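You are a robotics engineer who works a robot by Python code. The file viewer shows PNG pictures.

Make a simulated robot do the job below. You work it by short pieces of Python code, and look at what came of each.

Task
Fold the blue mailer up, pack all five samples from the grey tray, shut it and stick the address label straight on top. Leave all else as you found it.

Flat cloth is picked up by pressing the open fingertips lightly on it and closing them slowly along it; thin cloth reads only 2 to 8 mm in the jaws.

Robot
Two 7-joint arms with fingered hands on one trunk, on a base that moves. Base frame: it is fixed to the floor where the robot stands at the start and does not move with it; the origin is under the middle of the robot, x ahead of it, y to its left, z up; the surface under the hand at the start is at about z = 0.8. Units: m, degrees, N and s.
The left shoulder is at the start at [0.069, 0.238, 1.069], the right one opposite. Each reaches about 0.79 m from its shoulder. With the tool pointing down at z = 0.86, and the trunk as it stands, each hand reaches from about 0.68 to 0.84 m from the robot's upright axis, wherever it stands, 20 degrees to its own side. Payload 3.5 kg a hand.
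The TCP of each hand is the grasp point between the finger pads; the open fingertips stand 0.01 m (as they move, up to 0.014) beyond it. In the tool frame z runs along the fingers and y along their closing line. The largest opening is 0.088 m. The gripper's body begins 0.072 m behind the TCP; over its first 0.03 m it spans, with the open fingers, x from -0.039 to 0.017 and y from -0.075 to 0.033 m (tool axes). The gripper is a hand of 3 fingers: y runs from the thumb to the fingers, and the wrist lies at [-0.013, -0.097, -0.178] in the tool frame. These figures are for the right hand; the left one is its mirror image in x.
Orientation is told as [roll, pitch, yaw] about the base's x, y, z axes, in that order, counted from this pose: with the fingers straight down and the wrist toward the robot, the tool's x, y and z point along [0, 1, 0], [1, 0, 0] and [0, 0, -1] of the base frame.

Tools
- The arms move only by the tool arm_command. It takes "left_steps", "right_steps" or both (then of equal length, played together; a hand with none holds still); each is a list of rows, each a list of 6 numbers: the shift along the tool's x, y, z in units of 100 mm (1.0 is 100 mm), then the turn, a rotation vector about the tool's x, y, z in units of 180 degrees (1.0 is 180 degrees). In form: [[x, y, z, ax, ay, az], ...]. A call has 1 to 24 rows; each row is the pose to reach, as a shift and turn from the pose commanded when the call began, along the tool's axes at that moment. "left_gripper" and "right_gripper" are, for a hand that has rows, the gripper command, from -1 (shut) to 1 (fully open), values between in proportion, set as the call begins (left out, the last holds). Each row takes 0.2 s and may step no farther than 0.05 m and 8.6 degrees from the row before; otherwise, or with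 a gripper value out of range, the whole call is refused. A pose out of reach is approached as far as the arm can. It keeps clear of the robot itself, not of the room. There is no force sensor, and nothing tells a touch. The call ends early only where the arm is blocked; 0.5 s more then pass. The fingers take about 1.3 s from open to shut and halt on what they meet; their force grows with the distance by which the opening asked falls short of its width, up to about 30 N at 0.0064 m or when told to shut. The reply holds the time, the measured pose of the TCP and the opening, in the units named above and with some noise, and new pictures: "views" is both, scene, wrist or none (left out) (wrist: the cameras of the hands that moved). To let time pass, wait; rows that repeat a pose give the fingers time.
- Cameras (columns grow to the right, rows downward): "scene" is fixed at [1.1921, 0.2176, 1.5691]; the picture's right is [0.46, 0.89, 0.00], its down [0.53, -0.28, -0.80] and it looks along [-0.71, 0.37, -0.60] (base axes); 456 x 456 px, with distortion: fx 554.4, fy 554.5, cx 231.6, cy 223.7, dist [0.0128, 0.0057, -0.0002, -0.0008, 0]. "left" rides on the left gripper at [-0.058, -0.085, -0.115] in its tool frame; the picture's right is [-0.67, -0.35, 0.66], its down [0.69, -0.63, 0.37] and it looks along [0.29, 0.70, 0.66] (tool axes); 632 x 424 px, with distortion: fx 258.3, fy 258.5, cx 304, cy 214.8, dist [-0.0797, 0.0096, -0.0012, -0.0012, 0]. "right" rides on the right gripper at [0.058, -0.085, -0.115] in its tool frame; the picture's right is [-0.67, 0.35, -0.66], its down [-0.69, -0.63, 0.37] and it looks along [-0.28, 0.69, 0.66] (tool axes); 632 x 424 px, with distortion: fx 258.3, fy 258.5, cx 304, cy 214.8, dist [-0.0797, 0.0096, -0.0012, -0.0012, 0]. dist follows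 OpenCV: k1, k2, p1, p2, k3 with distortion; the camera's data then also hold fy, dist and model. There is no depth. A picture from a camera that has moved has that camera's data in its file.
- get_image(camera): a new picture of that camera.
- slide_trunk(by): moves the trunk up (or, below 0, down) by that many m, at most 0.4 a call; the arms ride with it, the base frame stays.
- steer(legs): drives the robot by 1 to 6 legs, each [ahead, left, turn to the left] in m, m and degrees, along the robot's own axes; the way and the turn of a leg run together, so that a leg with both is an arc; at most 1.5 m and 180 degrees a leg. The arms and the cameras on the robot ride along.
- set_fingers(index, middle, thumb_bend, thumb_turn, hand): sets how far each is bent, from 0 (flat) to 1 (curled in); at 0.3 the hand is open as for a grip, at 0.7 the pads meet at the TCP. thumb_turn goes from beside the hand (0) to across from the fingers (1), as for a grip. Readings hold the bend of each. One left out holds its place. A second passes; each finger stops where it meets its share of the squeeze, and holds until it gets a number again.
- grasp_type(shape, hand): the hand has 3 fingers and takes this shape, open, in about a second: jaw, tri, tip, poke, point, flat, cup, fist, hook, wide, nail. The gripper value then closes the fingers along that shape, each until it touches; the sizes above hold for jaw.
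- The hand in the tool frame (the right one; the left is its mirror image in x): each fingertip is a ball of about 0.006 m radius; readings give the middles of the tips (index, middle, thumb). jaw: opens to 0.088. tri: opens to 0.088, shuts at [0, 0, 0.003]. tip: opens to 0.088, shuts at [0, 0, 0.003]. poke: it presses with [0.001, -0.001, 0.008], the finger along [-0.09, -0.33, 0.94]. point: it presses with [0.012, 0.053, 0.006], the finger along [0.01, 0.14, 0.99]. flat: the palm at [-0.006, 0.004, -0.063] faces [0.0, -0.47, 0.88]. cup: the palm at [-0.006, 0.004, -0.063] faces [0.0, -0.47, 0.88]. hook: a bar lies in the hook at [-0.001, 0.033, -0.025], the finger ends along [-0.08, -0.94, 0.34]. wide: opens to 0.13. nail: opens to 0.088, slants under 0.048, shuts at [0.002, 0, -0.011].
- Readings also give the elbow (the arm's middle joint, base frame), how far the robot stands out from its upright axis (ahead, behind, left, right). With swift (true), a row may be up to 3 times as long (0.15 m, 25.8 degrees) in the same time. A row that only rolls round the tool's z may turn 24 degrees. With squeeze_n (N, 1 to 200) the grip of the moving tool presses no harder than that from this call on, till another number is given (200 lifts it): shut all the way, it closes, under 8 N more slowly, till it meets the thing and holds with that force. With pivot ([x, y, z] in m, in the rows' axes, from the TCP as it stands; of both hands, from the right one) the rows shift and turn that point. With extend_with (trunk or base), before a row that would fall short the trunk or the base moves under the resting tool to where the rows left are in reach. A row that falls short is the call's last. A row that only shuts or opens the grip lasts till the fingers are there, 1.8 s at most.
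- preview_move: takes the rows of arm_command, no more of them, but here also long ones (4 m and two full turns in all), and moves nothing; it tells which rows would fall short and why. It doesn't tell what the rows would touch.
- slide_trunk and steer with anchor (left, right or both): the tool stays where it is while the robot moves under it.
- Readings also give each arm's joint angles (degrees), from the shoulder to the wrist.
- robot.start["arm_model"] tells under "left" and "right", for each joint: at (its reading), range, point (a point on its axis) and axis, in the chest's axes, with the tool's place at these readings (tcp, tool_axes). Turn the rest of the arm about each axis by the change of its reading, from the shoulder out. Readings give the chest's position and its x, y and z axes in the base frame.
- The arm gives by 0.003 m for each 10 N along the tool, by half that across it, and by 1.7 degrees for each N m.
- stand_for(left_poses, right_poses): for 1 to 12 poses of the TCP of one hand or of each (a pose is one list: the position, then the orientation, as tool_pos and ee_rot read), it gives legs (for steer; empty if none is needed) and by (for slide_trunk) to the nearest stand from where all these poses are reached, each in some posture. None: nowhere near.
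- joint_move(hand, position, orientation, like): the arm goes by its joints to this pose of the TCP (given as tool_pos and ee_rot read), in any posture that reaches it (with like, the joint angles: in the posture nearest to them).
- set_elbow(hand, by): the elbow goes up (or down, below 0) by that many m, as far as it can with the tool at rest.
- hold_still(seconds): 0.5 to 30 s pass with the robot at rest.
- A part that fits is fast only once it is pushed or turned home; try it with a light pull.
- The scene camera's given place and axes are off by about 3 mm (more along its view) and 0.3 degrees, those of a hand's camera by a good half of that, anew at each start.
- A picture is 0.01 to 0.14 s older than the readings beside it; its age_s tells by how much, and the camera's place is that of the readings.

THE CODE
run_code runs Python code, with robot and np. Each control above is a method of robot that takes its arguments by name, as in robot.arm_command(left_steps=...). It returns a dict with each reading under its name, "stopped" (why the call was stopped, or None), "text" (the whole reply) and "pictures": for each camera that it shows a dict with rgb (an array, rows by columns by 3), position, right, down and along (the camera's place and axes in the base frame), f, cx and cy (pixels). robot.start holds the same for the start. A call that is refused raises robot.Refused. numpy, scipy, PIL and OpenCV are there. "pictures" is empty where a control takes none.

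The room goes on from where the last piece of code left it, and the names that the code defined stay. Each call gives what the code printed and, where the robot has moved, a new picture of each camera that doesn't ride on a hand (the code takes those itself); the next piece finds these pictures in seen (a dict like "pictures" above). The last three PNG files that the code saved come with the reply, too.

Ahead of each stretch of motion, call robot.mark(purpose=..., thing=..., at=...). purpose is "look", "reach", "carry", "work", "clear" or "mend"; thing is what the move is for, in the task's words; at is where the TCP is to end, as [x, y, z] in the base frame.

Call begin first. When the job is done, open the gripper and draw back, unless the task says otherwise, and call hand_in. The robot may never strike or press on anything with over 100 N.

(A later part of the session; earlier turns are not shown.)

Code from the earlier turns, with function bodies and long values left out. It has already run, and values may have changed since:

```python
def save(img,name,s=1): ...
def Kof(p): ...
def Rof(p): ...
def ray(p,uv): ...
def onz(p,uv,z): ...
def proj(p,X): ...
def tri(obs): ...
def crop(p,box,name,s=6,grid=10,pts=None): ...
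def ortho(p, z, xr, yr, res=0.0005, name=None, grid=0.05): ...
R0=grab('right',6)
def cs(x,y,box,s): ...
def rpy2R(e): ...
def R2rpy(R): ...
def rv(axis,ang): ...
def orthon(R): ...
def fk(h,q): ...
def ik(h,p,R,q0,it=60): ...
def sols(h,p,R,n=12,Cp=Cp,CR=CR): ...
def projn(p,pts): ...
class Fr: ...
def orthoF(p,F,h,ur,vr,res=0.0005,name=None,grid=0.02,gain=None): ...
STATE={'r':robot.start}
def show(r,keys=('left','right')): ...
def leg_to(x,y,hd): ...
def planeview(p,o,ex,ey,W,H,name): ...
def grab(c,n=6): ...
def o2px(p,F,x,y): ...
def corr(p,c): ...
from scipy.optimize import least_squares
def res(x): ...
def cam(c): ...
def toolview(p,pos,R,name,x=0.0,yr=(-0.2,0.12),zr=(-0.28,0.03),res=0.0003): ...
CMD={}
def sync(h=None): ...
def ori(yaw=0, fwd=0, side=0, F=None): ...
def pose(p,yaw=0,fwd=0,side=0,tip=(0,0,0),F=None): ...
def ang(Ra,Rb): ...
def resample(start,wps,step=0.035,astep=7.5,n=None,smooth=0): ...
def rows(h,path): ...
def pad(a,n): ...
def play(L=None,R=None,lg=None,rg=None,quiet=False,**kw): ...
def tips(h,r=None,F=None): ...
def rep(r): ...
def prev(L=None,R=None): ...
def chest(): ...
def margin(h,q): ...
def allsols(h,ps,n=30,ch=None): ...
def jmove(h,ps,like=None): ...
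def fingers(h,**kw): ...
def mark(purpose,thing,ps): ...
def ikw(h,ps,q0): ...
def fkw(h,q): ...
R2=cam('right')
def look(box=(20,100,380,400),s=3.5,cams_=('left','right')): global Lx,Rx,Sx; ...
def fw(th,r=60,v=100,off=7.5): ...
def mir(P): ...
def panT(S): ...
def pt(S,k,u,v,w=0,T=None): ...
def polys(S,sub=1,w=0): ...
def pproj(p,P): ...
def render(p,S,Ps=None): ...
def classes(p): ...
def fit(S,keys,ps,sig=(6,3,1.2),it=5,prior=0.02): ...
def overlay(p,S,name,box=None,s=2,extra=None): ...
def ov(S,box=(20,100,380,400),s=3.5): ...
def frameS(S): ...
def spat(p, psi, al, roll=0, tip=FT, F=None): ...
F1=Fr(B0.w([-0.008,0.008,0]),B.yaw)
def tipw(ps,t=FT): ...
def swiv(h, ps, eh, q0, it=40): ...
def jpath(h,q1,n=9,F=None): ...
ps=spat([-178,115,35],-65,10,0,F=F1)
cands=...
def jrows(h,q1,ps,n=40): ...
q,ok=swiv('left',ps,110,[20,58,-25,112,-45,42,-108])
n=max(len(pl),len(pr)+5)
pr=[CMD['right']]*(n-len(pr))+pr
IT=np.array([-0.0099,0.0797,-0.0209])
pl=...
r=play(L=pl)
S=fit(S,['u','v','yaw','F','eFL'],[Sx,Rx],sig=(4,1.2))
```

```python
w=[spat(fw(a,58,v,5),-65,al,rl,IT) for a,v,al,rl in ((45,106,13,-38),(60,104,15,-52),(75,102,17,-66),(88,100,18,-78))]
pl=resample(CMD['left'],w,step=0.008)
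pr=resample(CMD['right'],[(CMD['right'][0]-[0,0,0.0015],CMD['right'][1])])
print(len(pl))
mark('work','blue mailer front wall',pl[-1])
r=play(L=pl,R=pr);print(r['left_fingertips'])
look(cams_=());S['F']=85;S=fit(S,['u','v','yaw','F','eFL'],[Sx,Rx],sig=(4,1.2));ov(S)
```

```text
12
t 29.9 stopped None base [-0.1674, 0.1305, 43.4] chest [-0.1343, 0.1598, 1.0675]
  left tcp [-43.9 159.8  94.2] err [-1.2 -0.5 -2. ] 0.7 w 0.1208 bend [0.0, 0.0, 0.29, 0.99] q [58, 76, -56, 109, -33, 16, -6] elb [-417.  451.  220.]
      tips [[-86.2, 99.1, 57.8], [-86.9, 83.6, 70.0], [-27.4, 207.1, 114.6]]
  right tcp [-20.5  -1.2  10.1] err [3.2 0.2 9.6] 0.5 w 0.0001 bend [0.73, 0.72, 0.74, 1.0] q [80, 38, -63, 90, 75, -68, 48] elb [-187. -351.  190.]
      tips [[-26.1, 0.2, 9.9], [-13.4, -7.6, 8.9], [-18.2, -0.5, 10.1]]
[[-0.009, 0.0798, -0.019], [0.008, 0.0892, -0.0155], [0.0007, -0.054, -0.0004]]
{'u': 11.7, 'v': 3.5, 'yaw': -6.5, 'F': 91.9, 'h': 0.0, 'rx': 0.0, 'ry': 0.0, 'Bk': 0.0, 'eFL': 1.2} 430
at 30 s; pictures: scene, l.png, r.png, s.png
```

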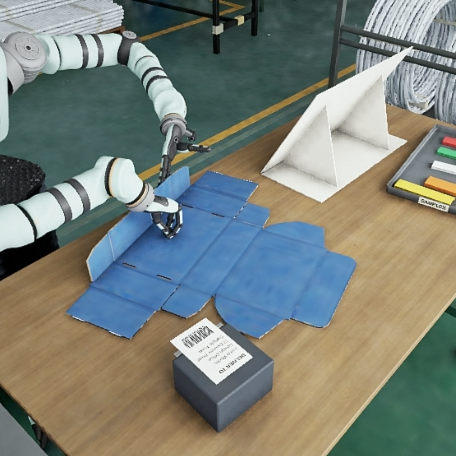

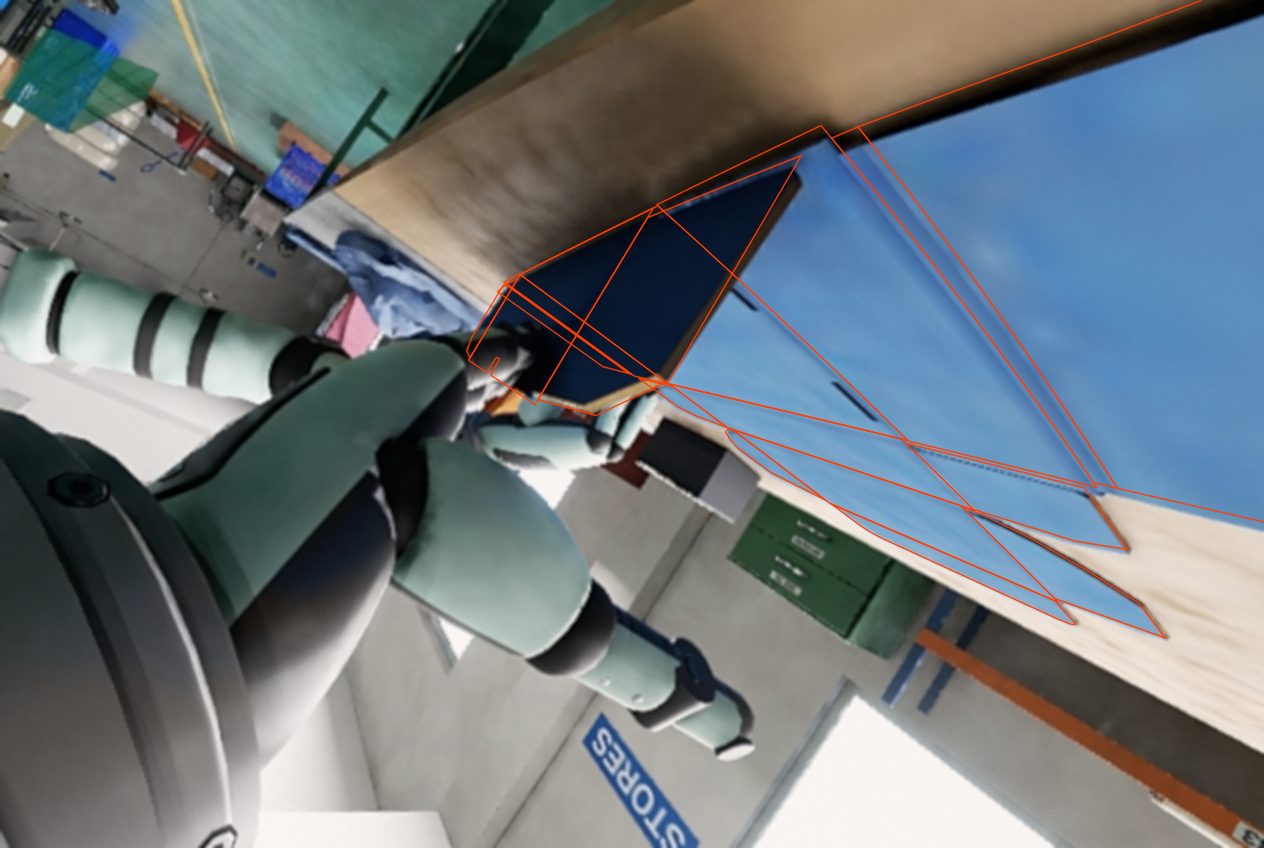

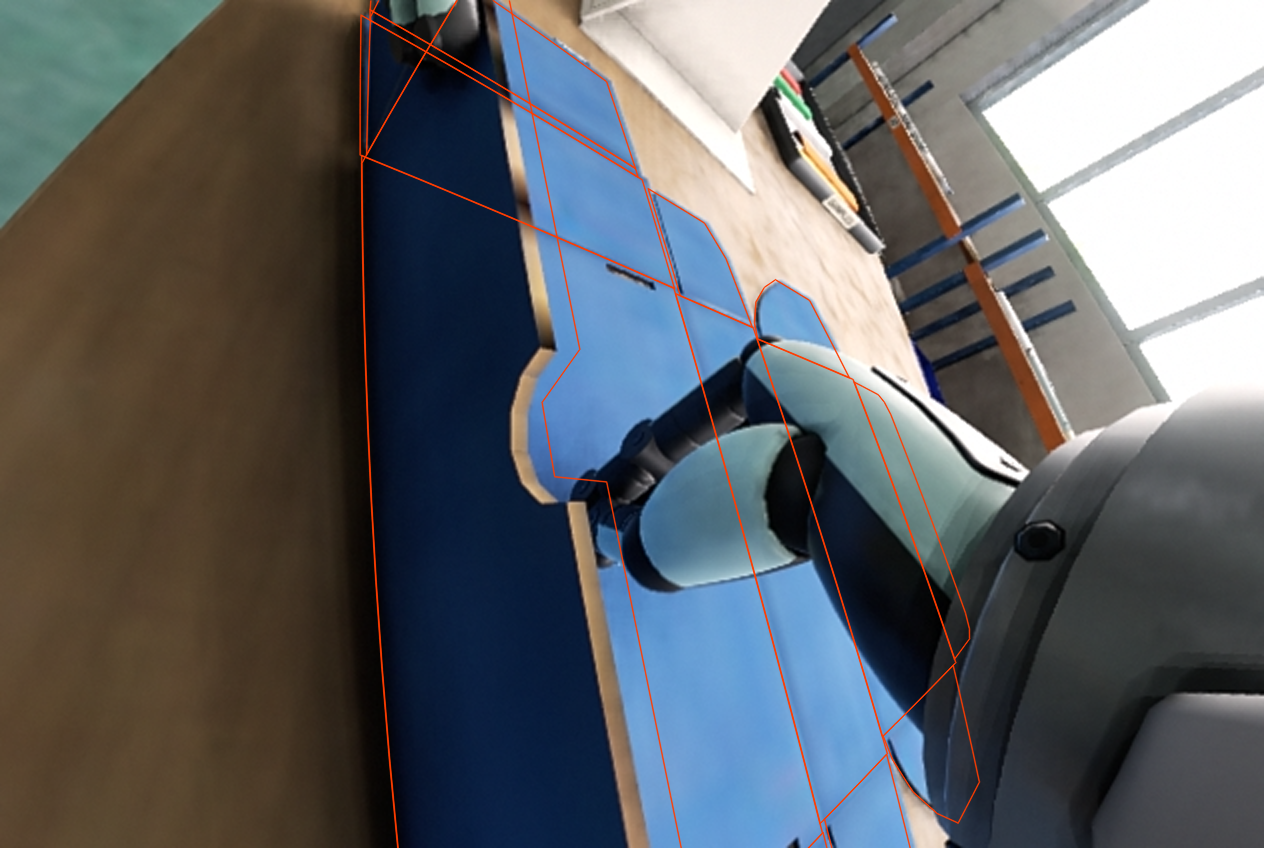

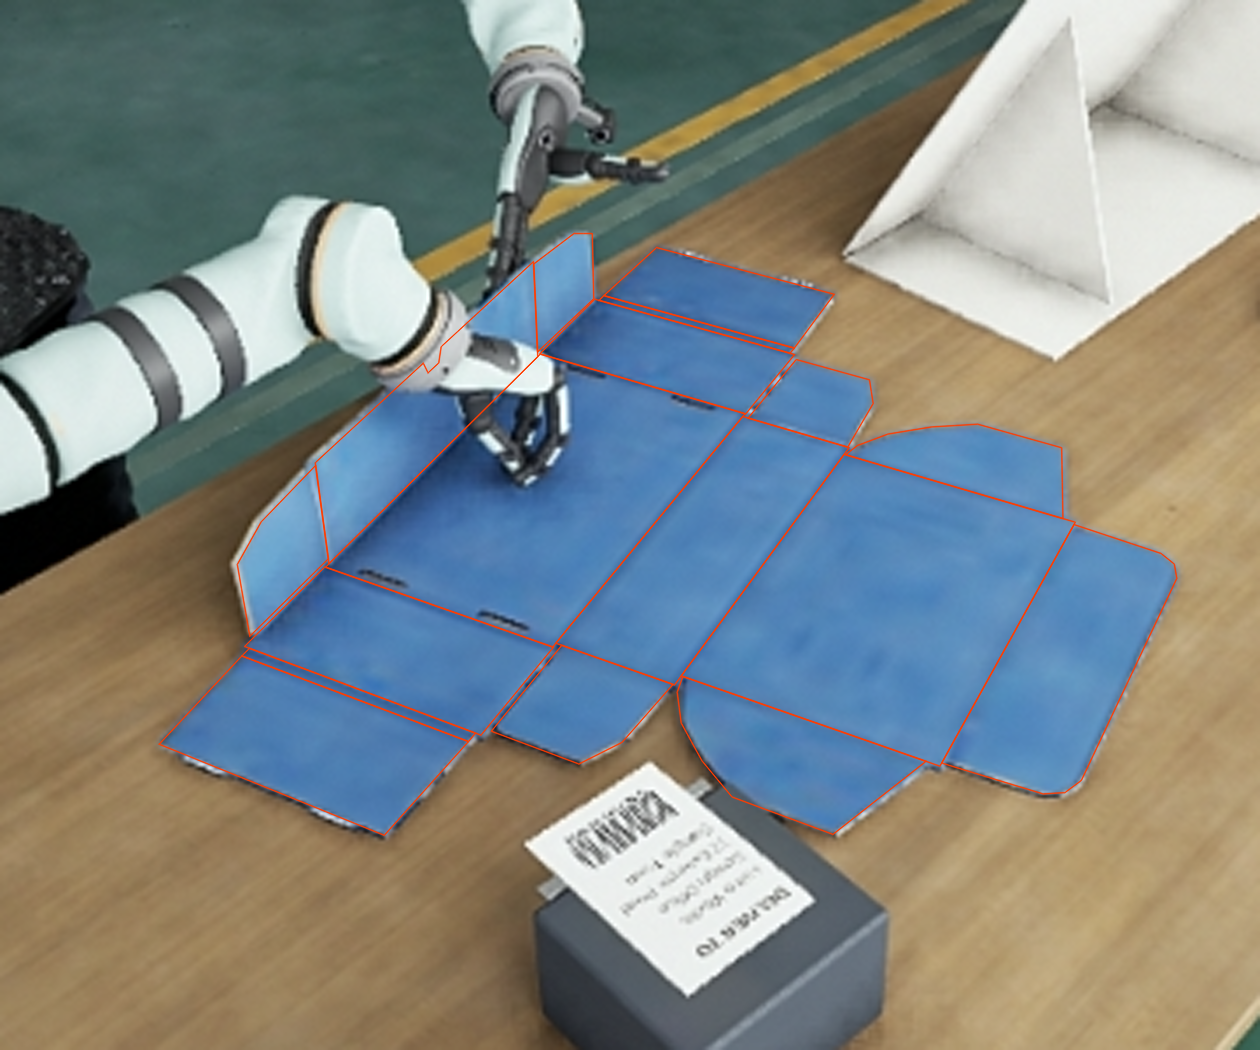

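```python
MT=np.array([0.0104,0.0888,-0.0159])
pl=resample(CMD['left'],[spat(fw(a,57,100,5),-65,18,rl,IT) for a,rl in ((98,-82),(108,-86))],step=0.007)
def ear(ph,r=55,h=55,sg=1,front=True,off=7.5,u0=79):
    t=np.radians(ph);du=r*np.sin(t)-off*np.cos(t);dv=r*np.cos(t)+off*np.sin(t)
    return [(-u0+du) if front else (u0-du),sg*(121.5+dv),h]
mark('work','blue mailer front wall',pl[-1])
r=play(L=pl,quiet=True);Sx=cam('scene');Rx=cam('right');S['F']=105;S=fit(S,['F'],[Sx,Rx],sig=(3,1.2));print(tips('left').round(1))
pl=resample(CMD['left'],[spat([-90,105,64],-67,18,-84,MT),spat([-100,150,58],-70,18,-80,MT),spat([-99,176,55],-72,18,-78,MT)],step=0.018,smooth=1)
mark('reach','blue mailer front left ear',pl[-1])
r=play(L=pl)
look(cams_=());S['F']=90;S=fit(S,['u','v','yaw','F','eFL'],[Sx,Rx,Lx],sig=(4,1.2));ov(S)
```

```text
{'u': 11.7, 'v': 3.5, 'yaw': -6.5, 'F': 110.4, 'h': 0.0, 'rx': 0.0, 'ry': 0.0, 'Bk': 0.0, 'eFL': 1.2} 186
[[-68.1  98.9  58.1]
 [-64.9  84.8  73.5]
 [ -7.6 213.3 102. ]]
t 32.8 stopped None base [-0.1674, 0.1305, 43.4] chest [-0.1342, 0.1599, 1.068]
  left tcp [-46.5 247.6  76.7] err [0.9 0.1 0.1] 0.2 w 0.1214 bend [0.01, 0.0, 0.28, 0.99] q [48, 77, -46, 93, -30, 47, -31] elb [-445.  459.  209.]
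      tips [[-97.1, 193.7, 40.3], [-101.2, 175.9, 53.2], [-24.8, 292.8, 96.9]]
  right tcp [-20.5  -1.2  10.1] err [3.2 0.2 9.6] 0.5 w 0.0001 bend [0.73, 0.72, 0.74, 1.0] q [80, 38, -63, 90, 75, -68, 48] elb [-187. -349.  195.]
      tips [[-26.1, 0.2, 9.9], [-13.4, -7.6, 8.9], [-18.2, -0.5, 10.1]]
{'u': 3.7, 'v': 2.6, 'yaw': -7.3, 'F': 81.5, 'h': 0.0, 'rx': 0.0, 'ry': 0.0, 'Bk': 0.0, 'eFL': -4.5} 894
at 33 s; pictures: scene, l.png, r.png, s.png
```

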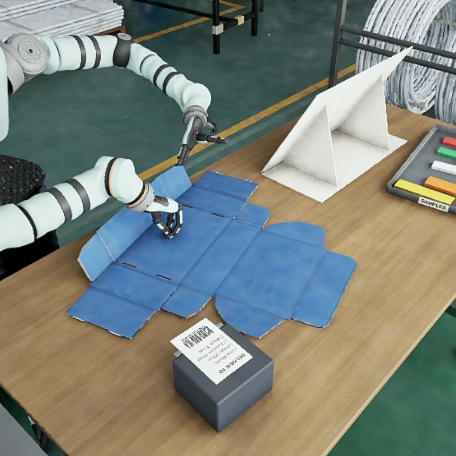

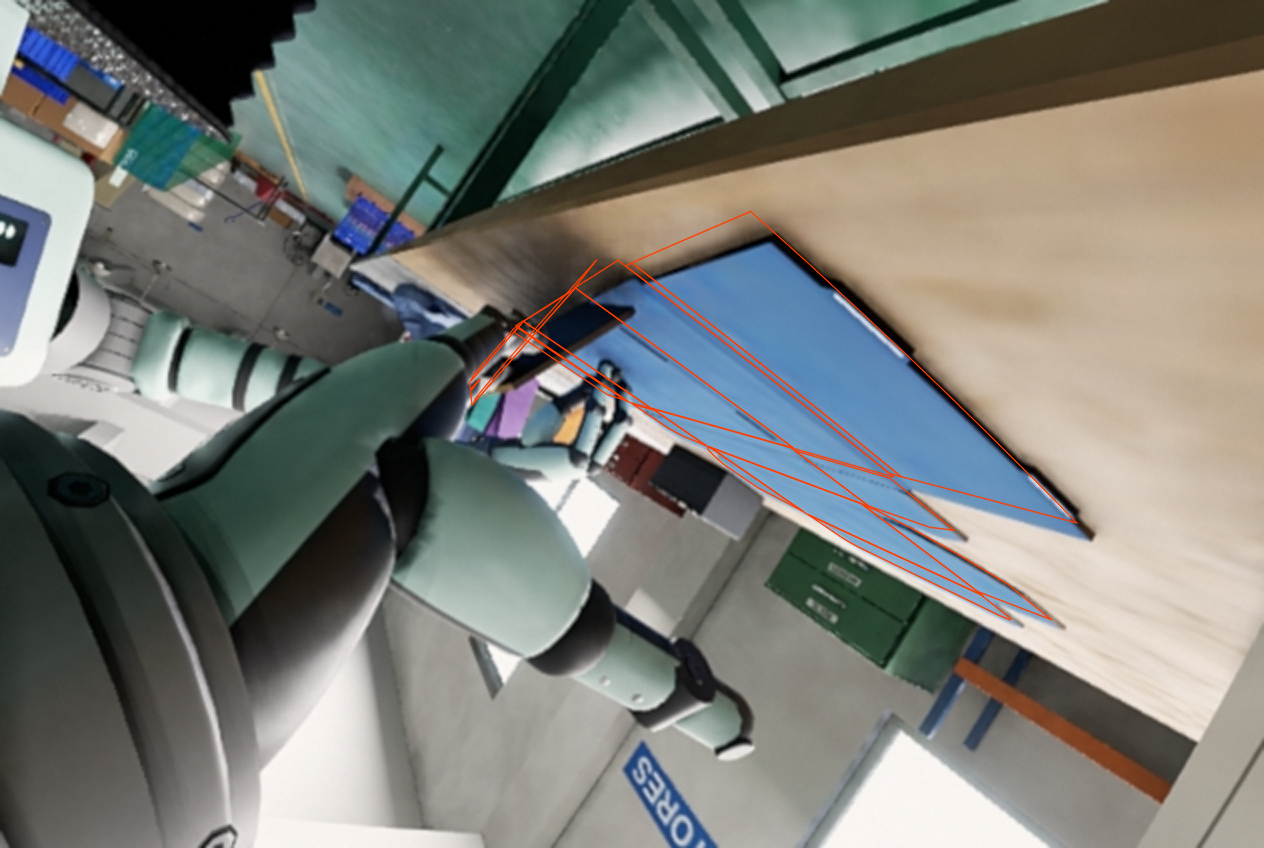

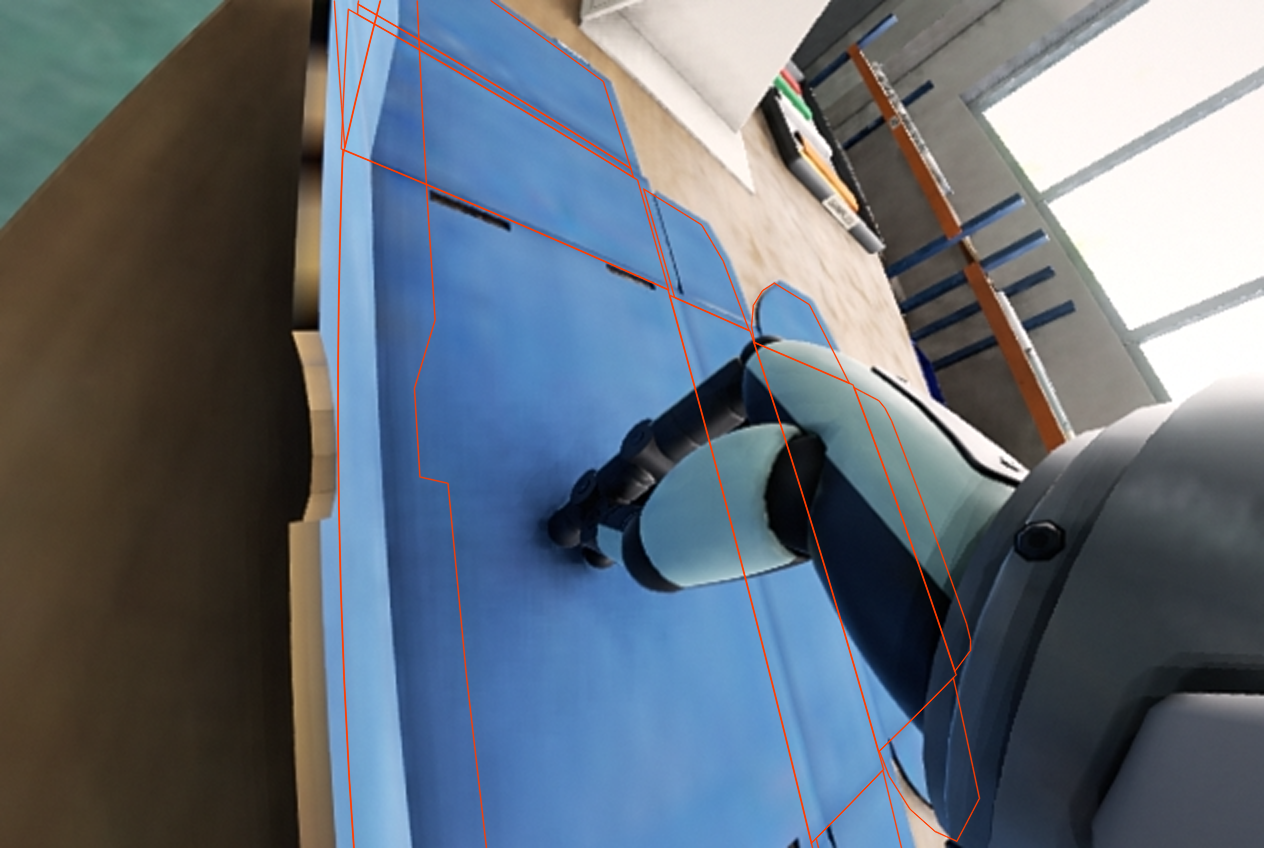

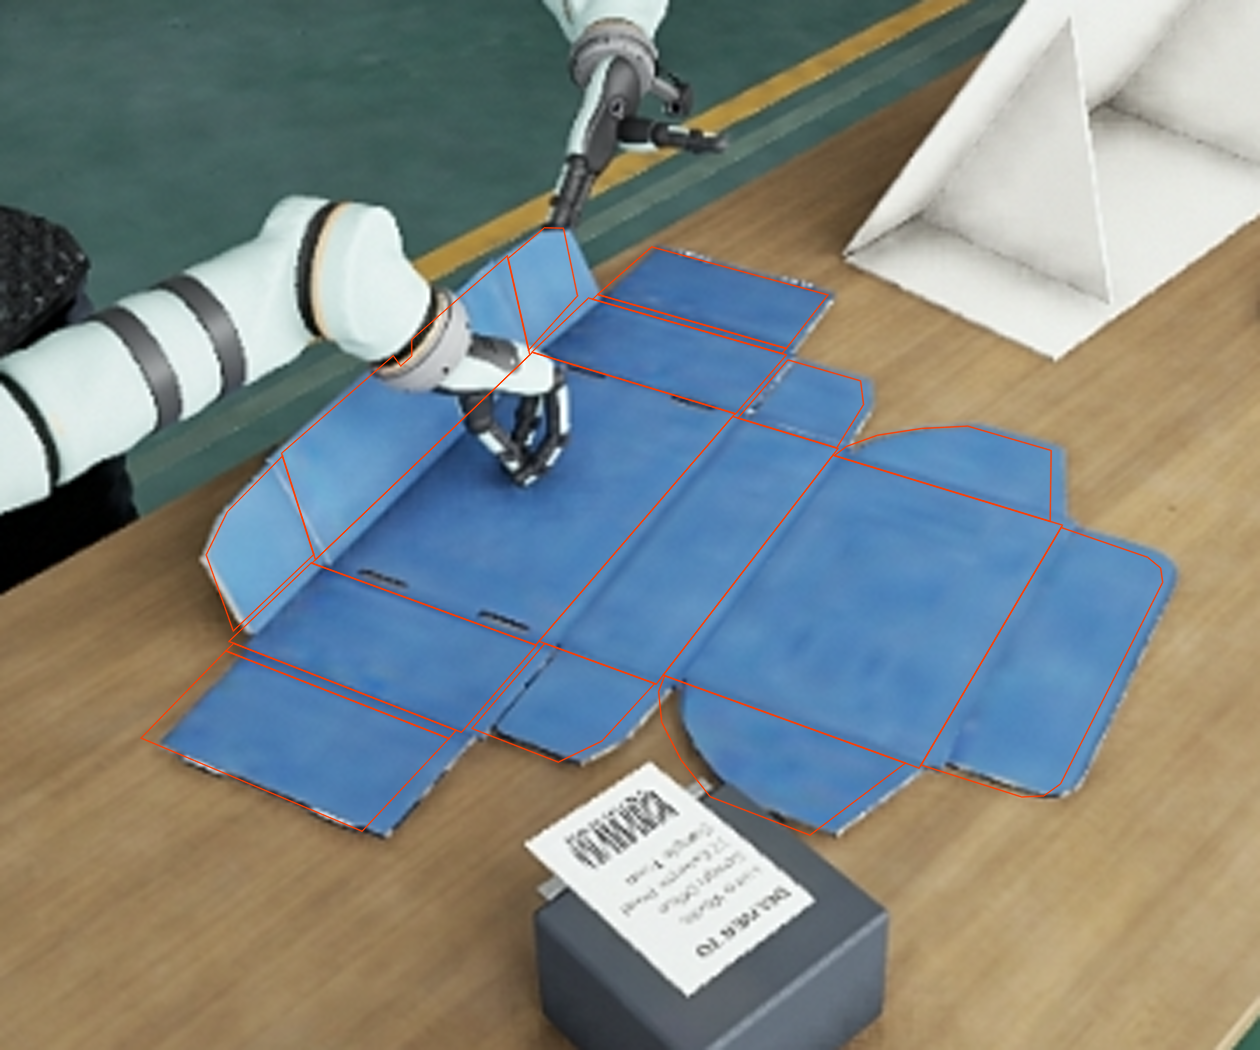

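```python
S.update(u=12.0,v=3.5,yaw=-6.5,F=70,eFL=5)
def fitpts(S,keys,obs):
    # obs: (picture, panel, (u,v,w), pixel)
    S=dict(S)
    def f(x):
        S.update(zip(keys,x));T=panT(S)
        return np.concatenate([pproj(p,pt(S,k,*q,T=T)[None])[0]-np.array(px) for p,k,q,px in obs])
    s=least_squares(f,[S.get(k,0) for k in keys]);f(s.x);print({k:round(float(S[k]),1) for k in keys},np.round(s.fun,1));return S
S=fitpts(S,['F'],[(Rx,'F',(-157,10,0),(306/2,331/2)),(Rx,'F',(-157,-10,0),(304/2,521/2))])
S=fit(S,['F','eFL','eFR'],[Sx],sig=(2,1.2));ov(S)
```

```text
{'F': 65.8} [ -0.9  -6.9  -0.6 -14.6]
{'u': 12.0, 'v': 3.5, 'yaw': -6.5, 'F': 68.8, 'h': 0.0, 'rx': 0.0, 'ry': 0.0, 'Bk': 0.0, 'eFL': 6.2, 'eFR': 4.4} 46
at 33 s; pictures: l.png, r.png, s.png
```

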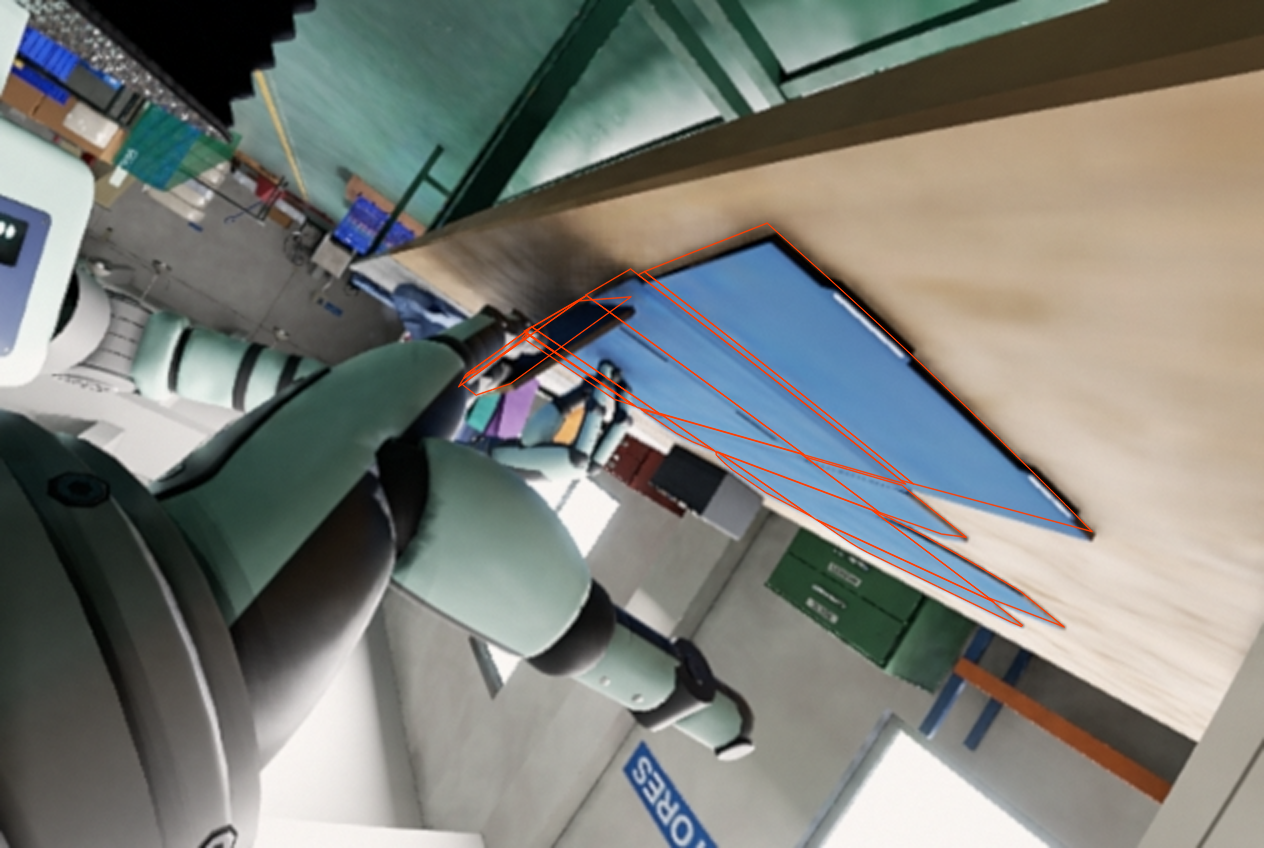

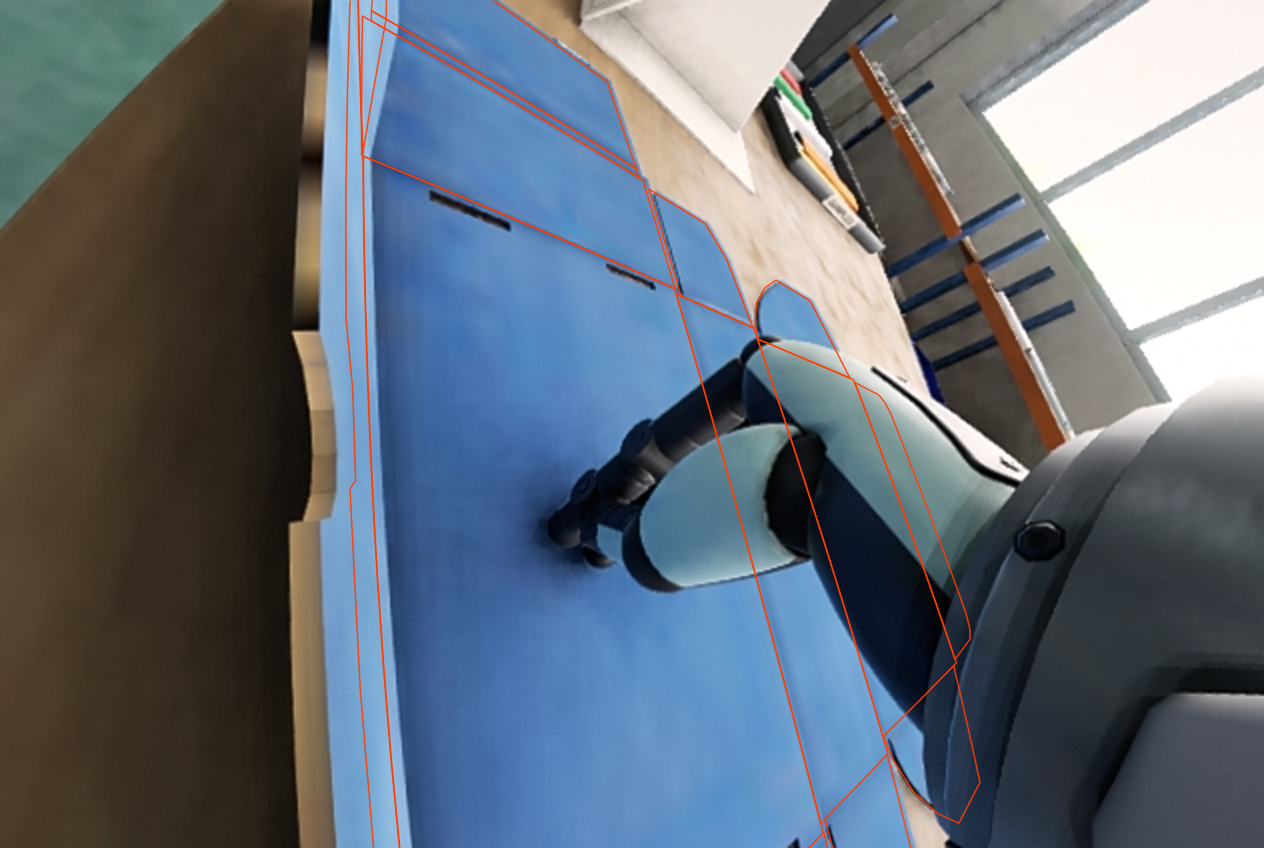

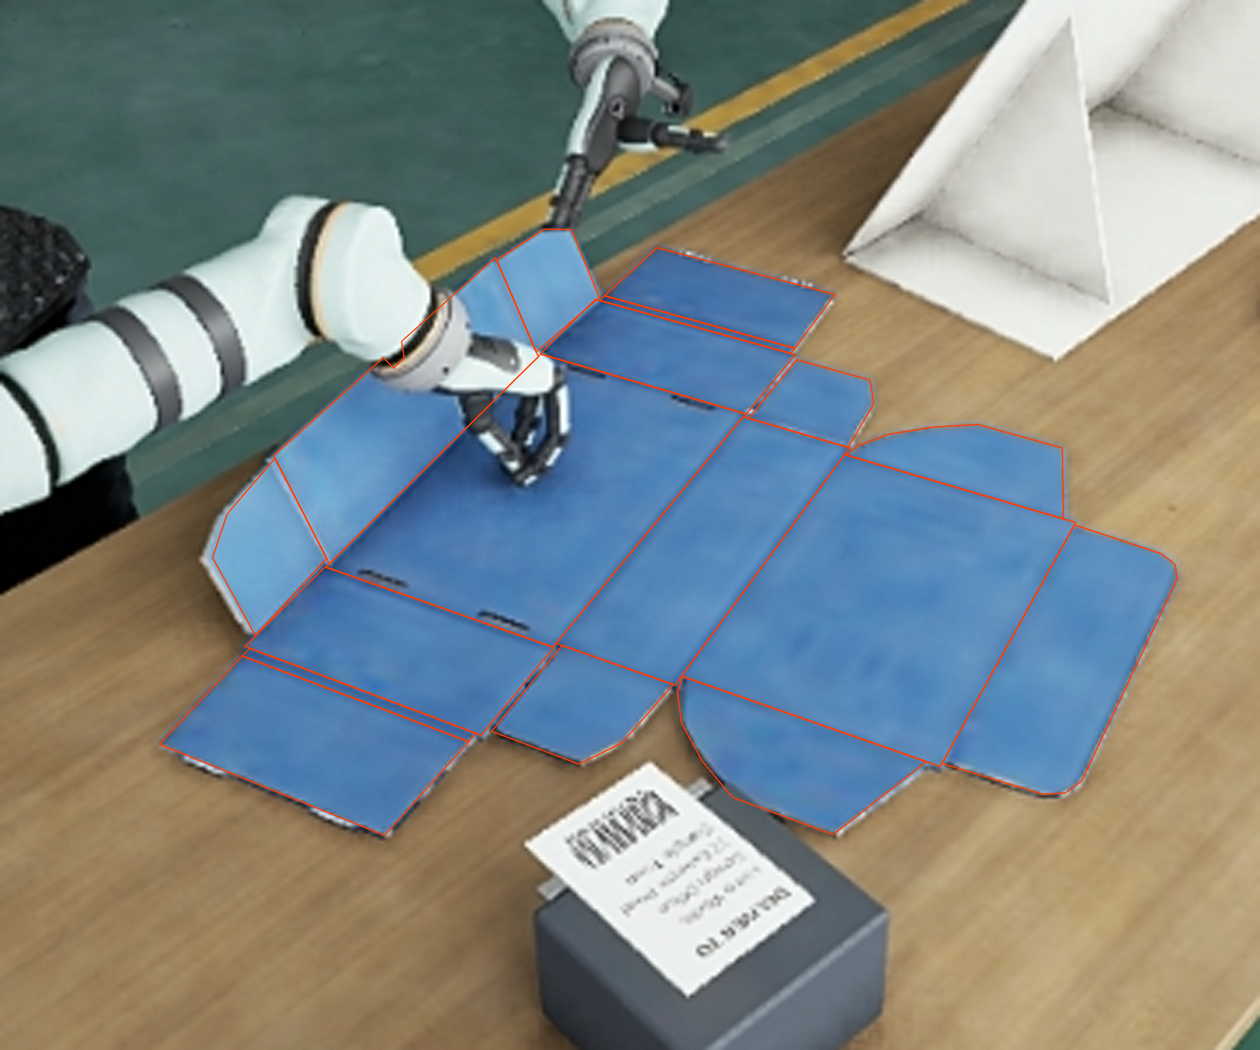

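```python
S.update(F=66,eFL=8,eFR=0)
crop(R2,(140,265,225,325),'a.png',14,grid=0)
crop(Lx,(325,310,390,390),'b.png',12,grid=0)
crop(R0,(290,180,350,240),'c.png',14,grid=0)
```

```text
at 33 s; pictures: a.png, b.png, c.png
```

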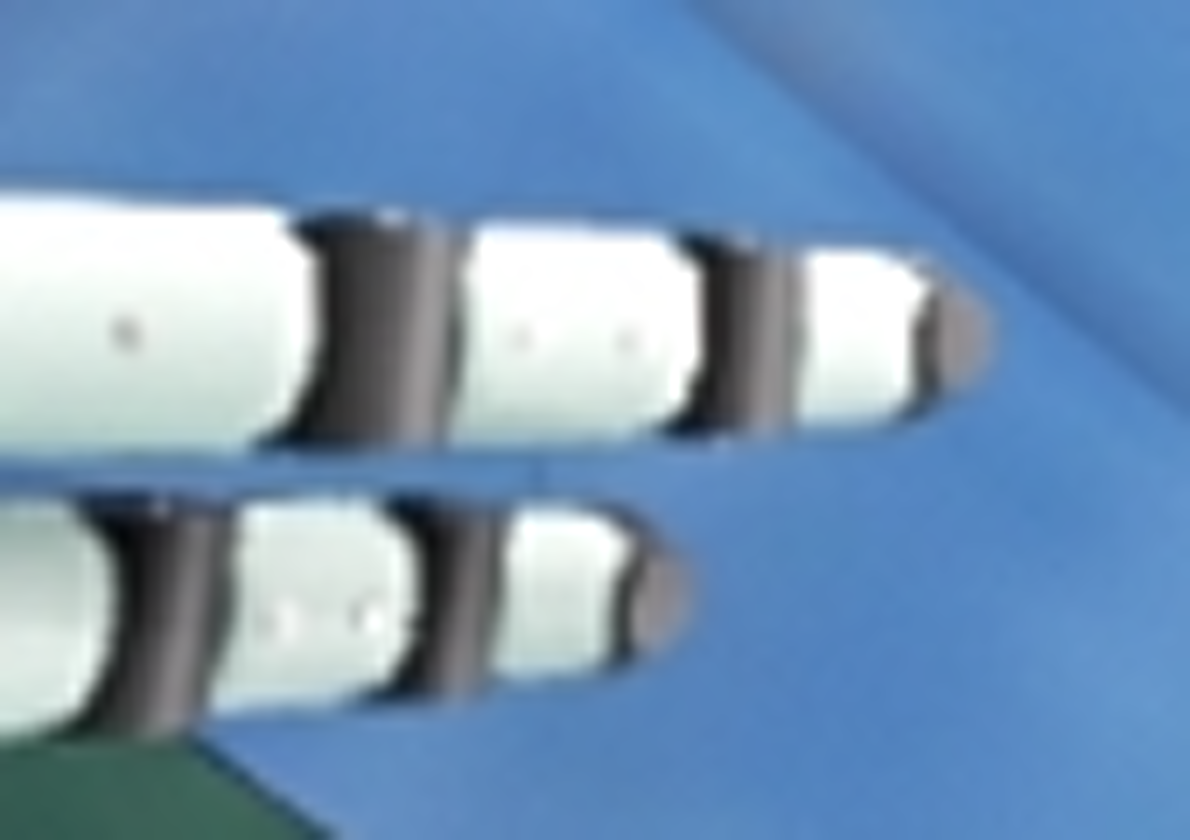

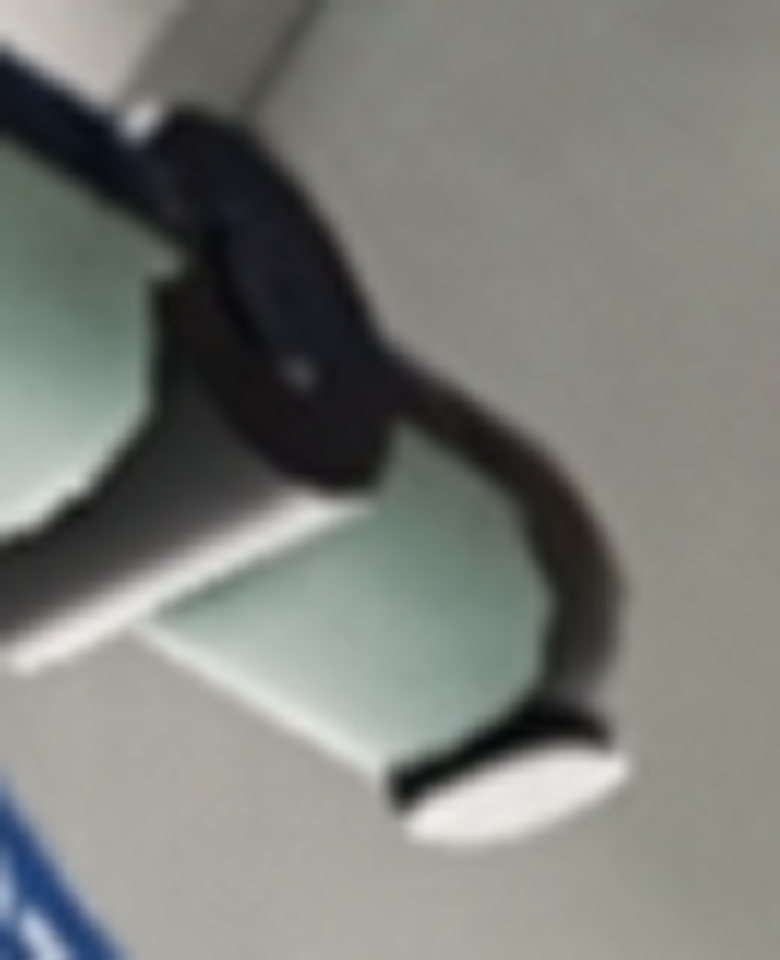

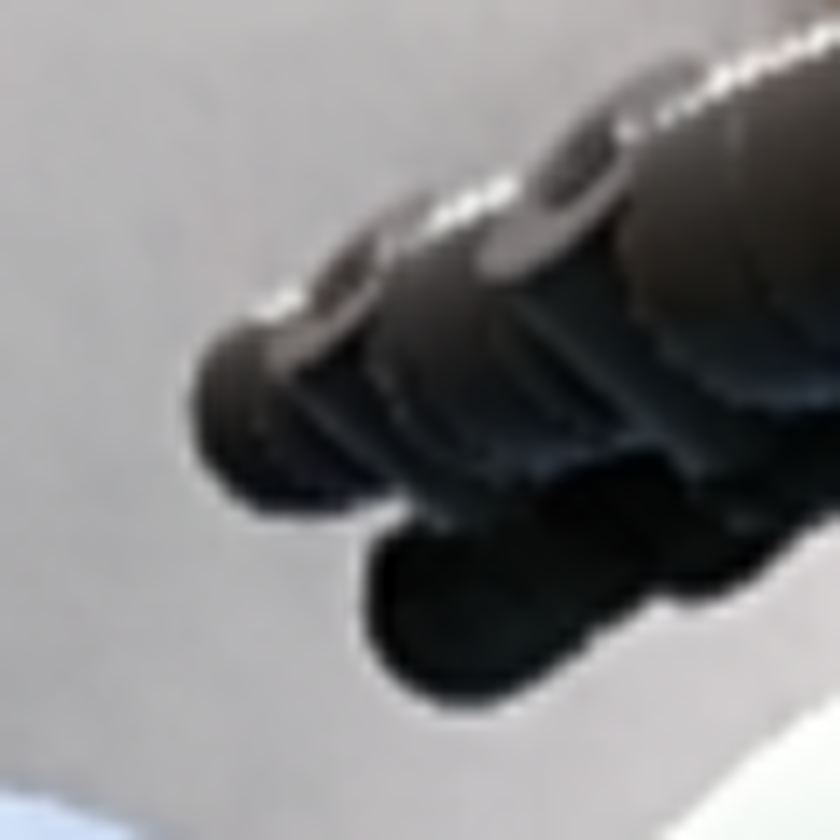

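```python
B=frameS(S)
tgt=B.w([-0.51,0,0]);lg=leg_to(tgt[0],tgt[1],B.yaw);print(lg)
mark('reach','blue mailer back wall',CMD['left'])
r=robot.steer(legs=[lg],anchor='both');rep(r);print(r['text'][:200])
look(cams_=());S=fit(S,['u','v','yaw'],[Sx],sig=(2,1.2));ov(S)
```

```text
[0.10213892674711367, 0.061490398490395504, -6.899999999999999]
t 35.8 stopped None base [-0.1274, 0.2426, 35.9] chest [-0.0923, 0.2686, 1.0673]
  left tcp [-47.5 247.9  77.8] err [-0.8 -0.2  1.2] 0.2 w 0.1214 bend [0.01, 0.0, 0.28, 0.99] q [4, 91, -16, 124, -7, 25, -44] elb [-395.  536.  248.]
      tips [[-98.2, 193.9, 41.4], [-100.5, 177.3, 53.9], [-25.8, 293.0, 98.0]]
  right tcp [-20.9  -0.5  10.3] err [2.5 0.3 9.8] 0.7 w 0.0001 bend [0.73, 0.72, 0.75, 1.0] q [76, 44, -65, 114, 71, -74, 61] elb [-143. -364.  182.]
      tips [[-26.4, 0.9, 10.1], [-13.8, -7.0, 9.1], [-18.5, 0.1, 10.3]]
time: 35.8
left_tool_pos: [0.0957, 0.7175, 0.8778]
left_ee_rot: [86.4, 21.2, -79.6]
left_grip_width: 0.1214
left_shape: fingers
left_bend: [0.01, 0.0, 0.28, 0.99]
left_fingertips: [[-0.0097, 0.0791, -
{'u': 11.6, 'v': 3.8, 'yaw': -6.5, 'F': 66.0, 'h': 0.0, 'rx': 0.0, 'ry': 0.0, 'Bk': 0.0, 'eFL': 8.0, 'eFR': 0.0} 52
at 36 s; pictures: scene, l.png, r.png, s.png
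```

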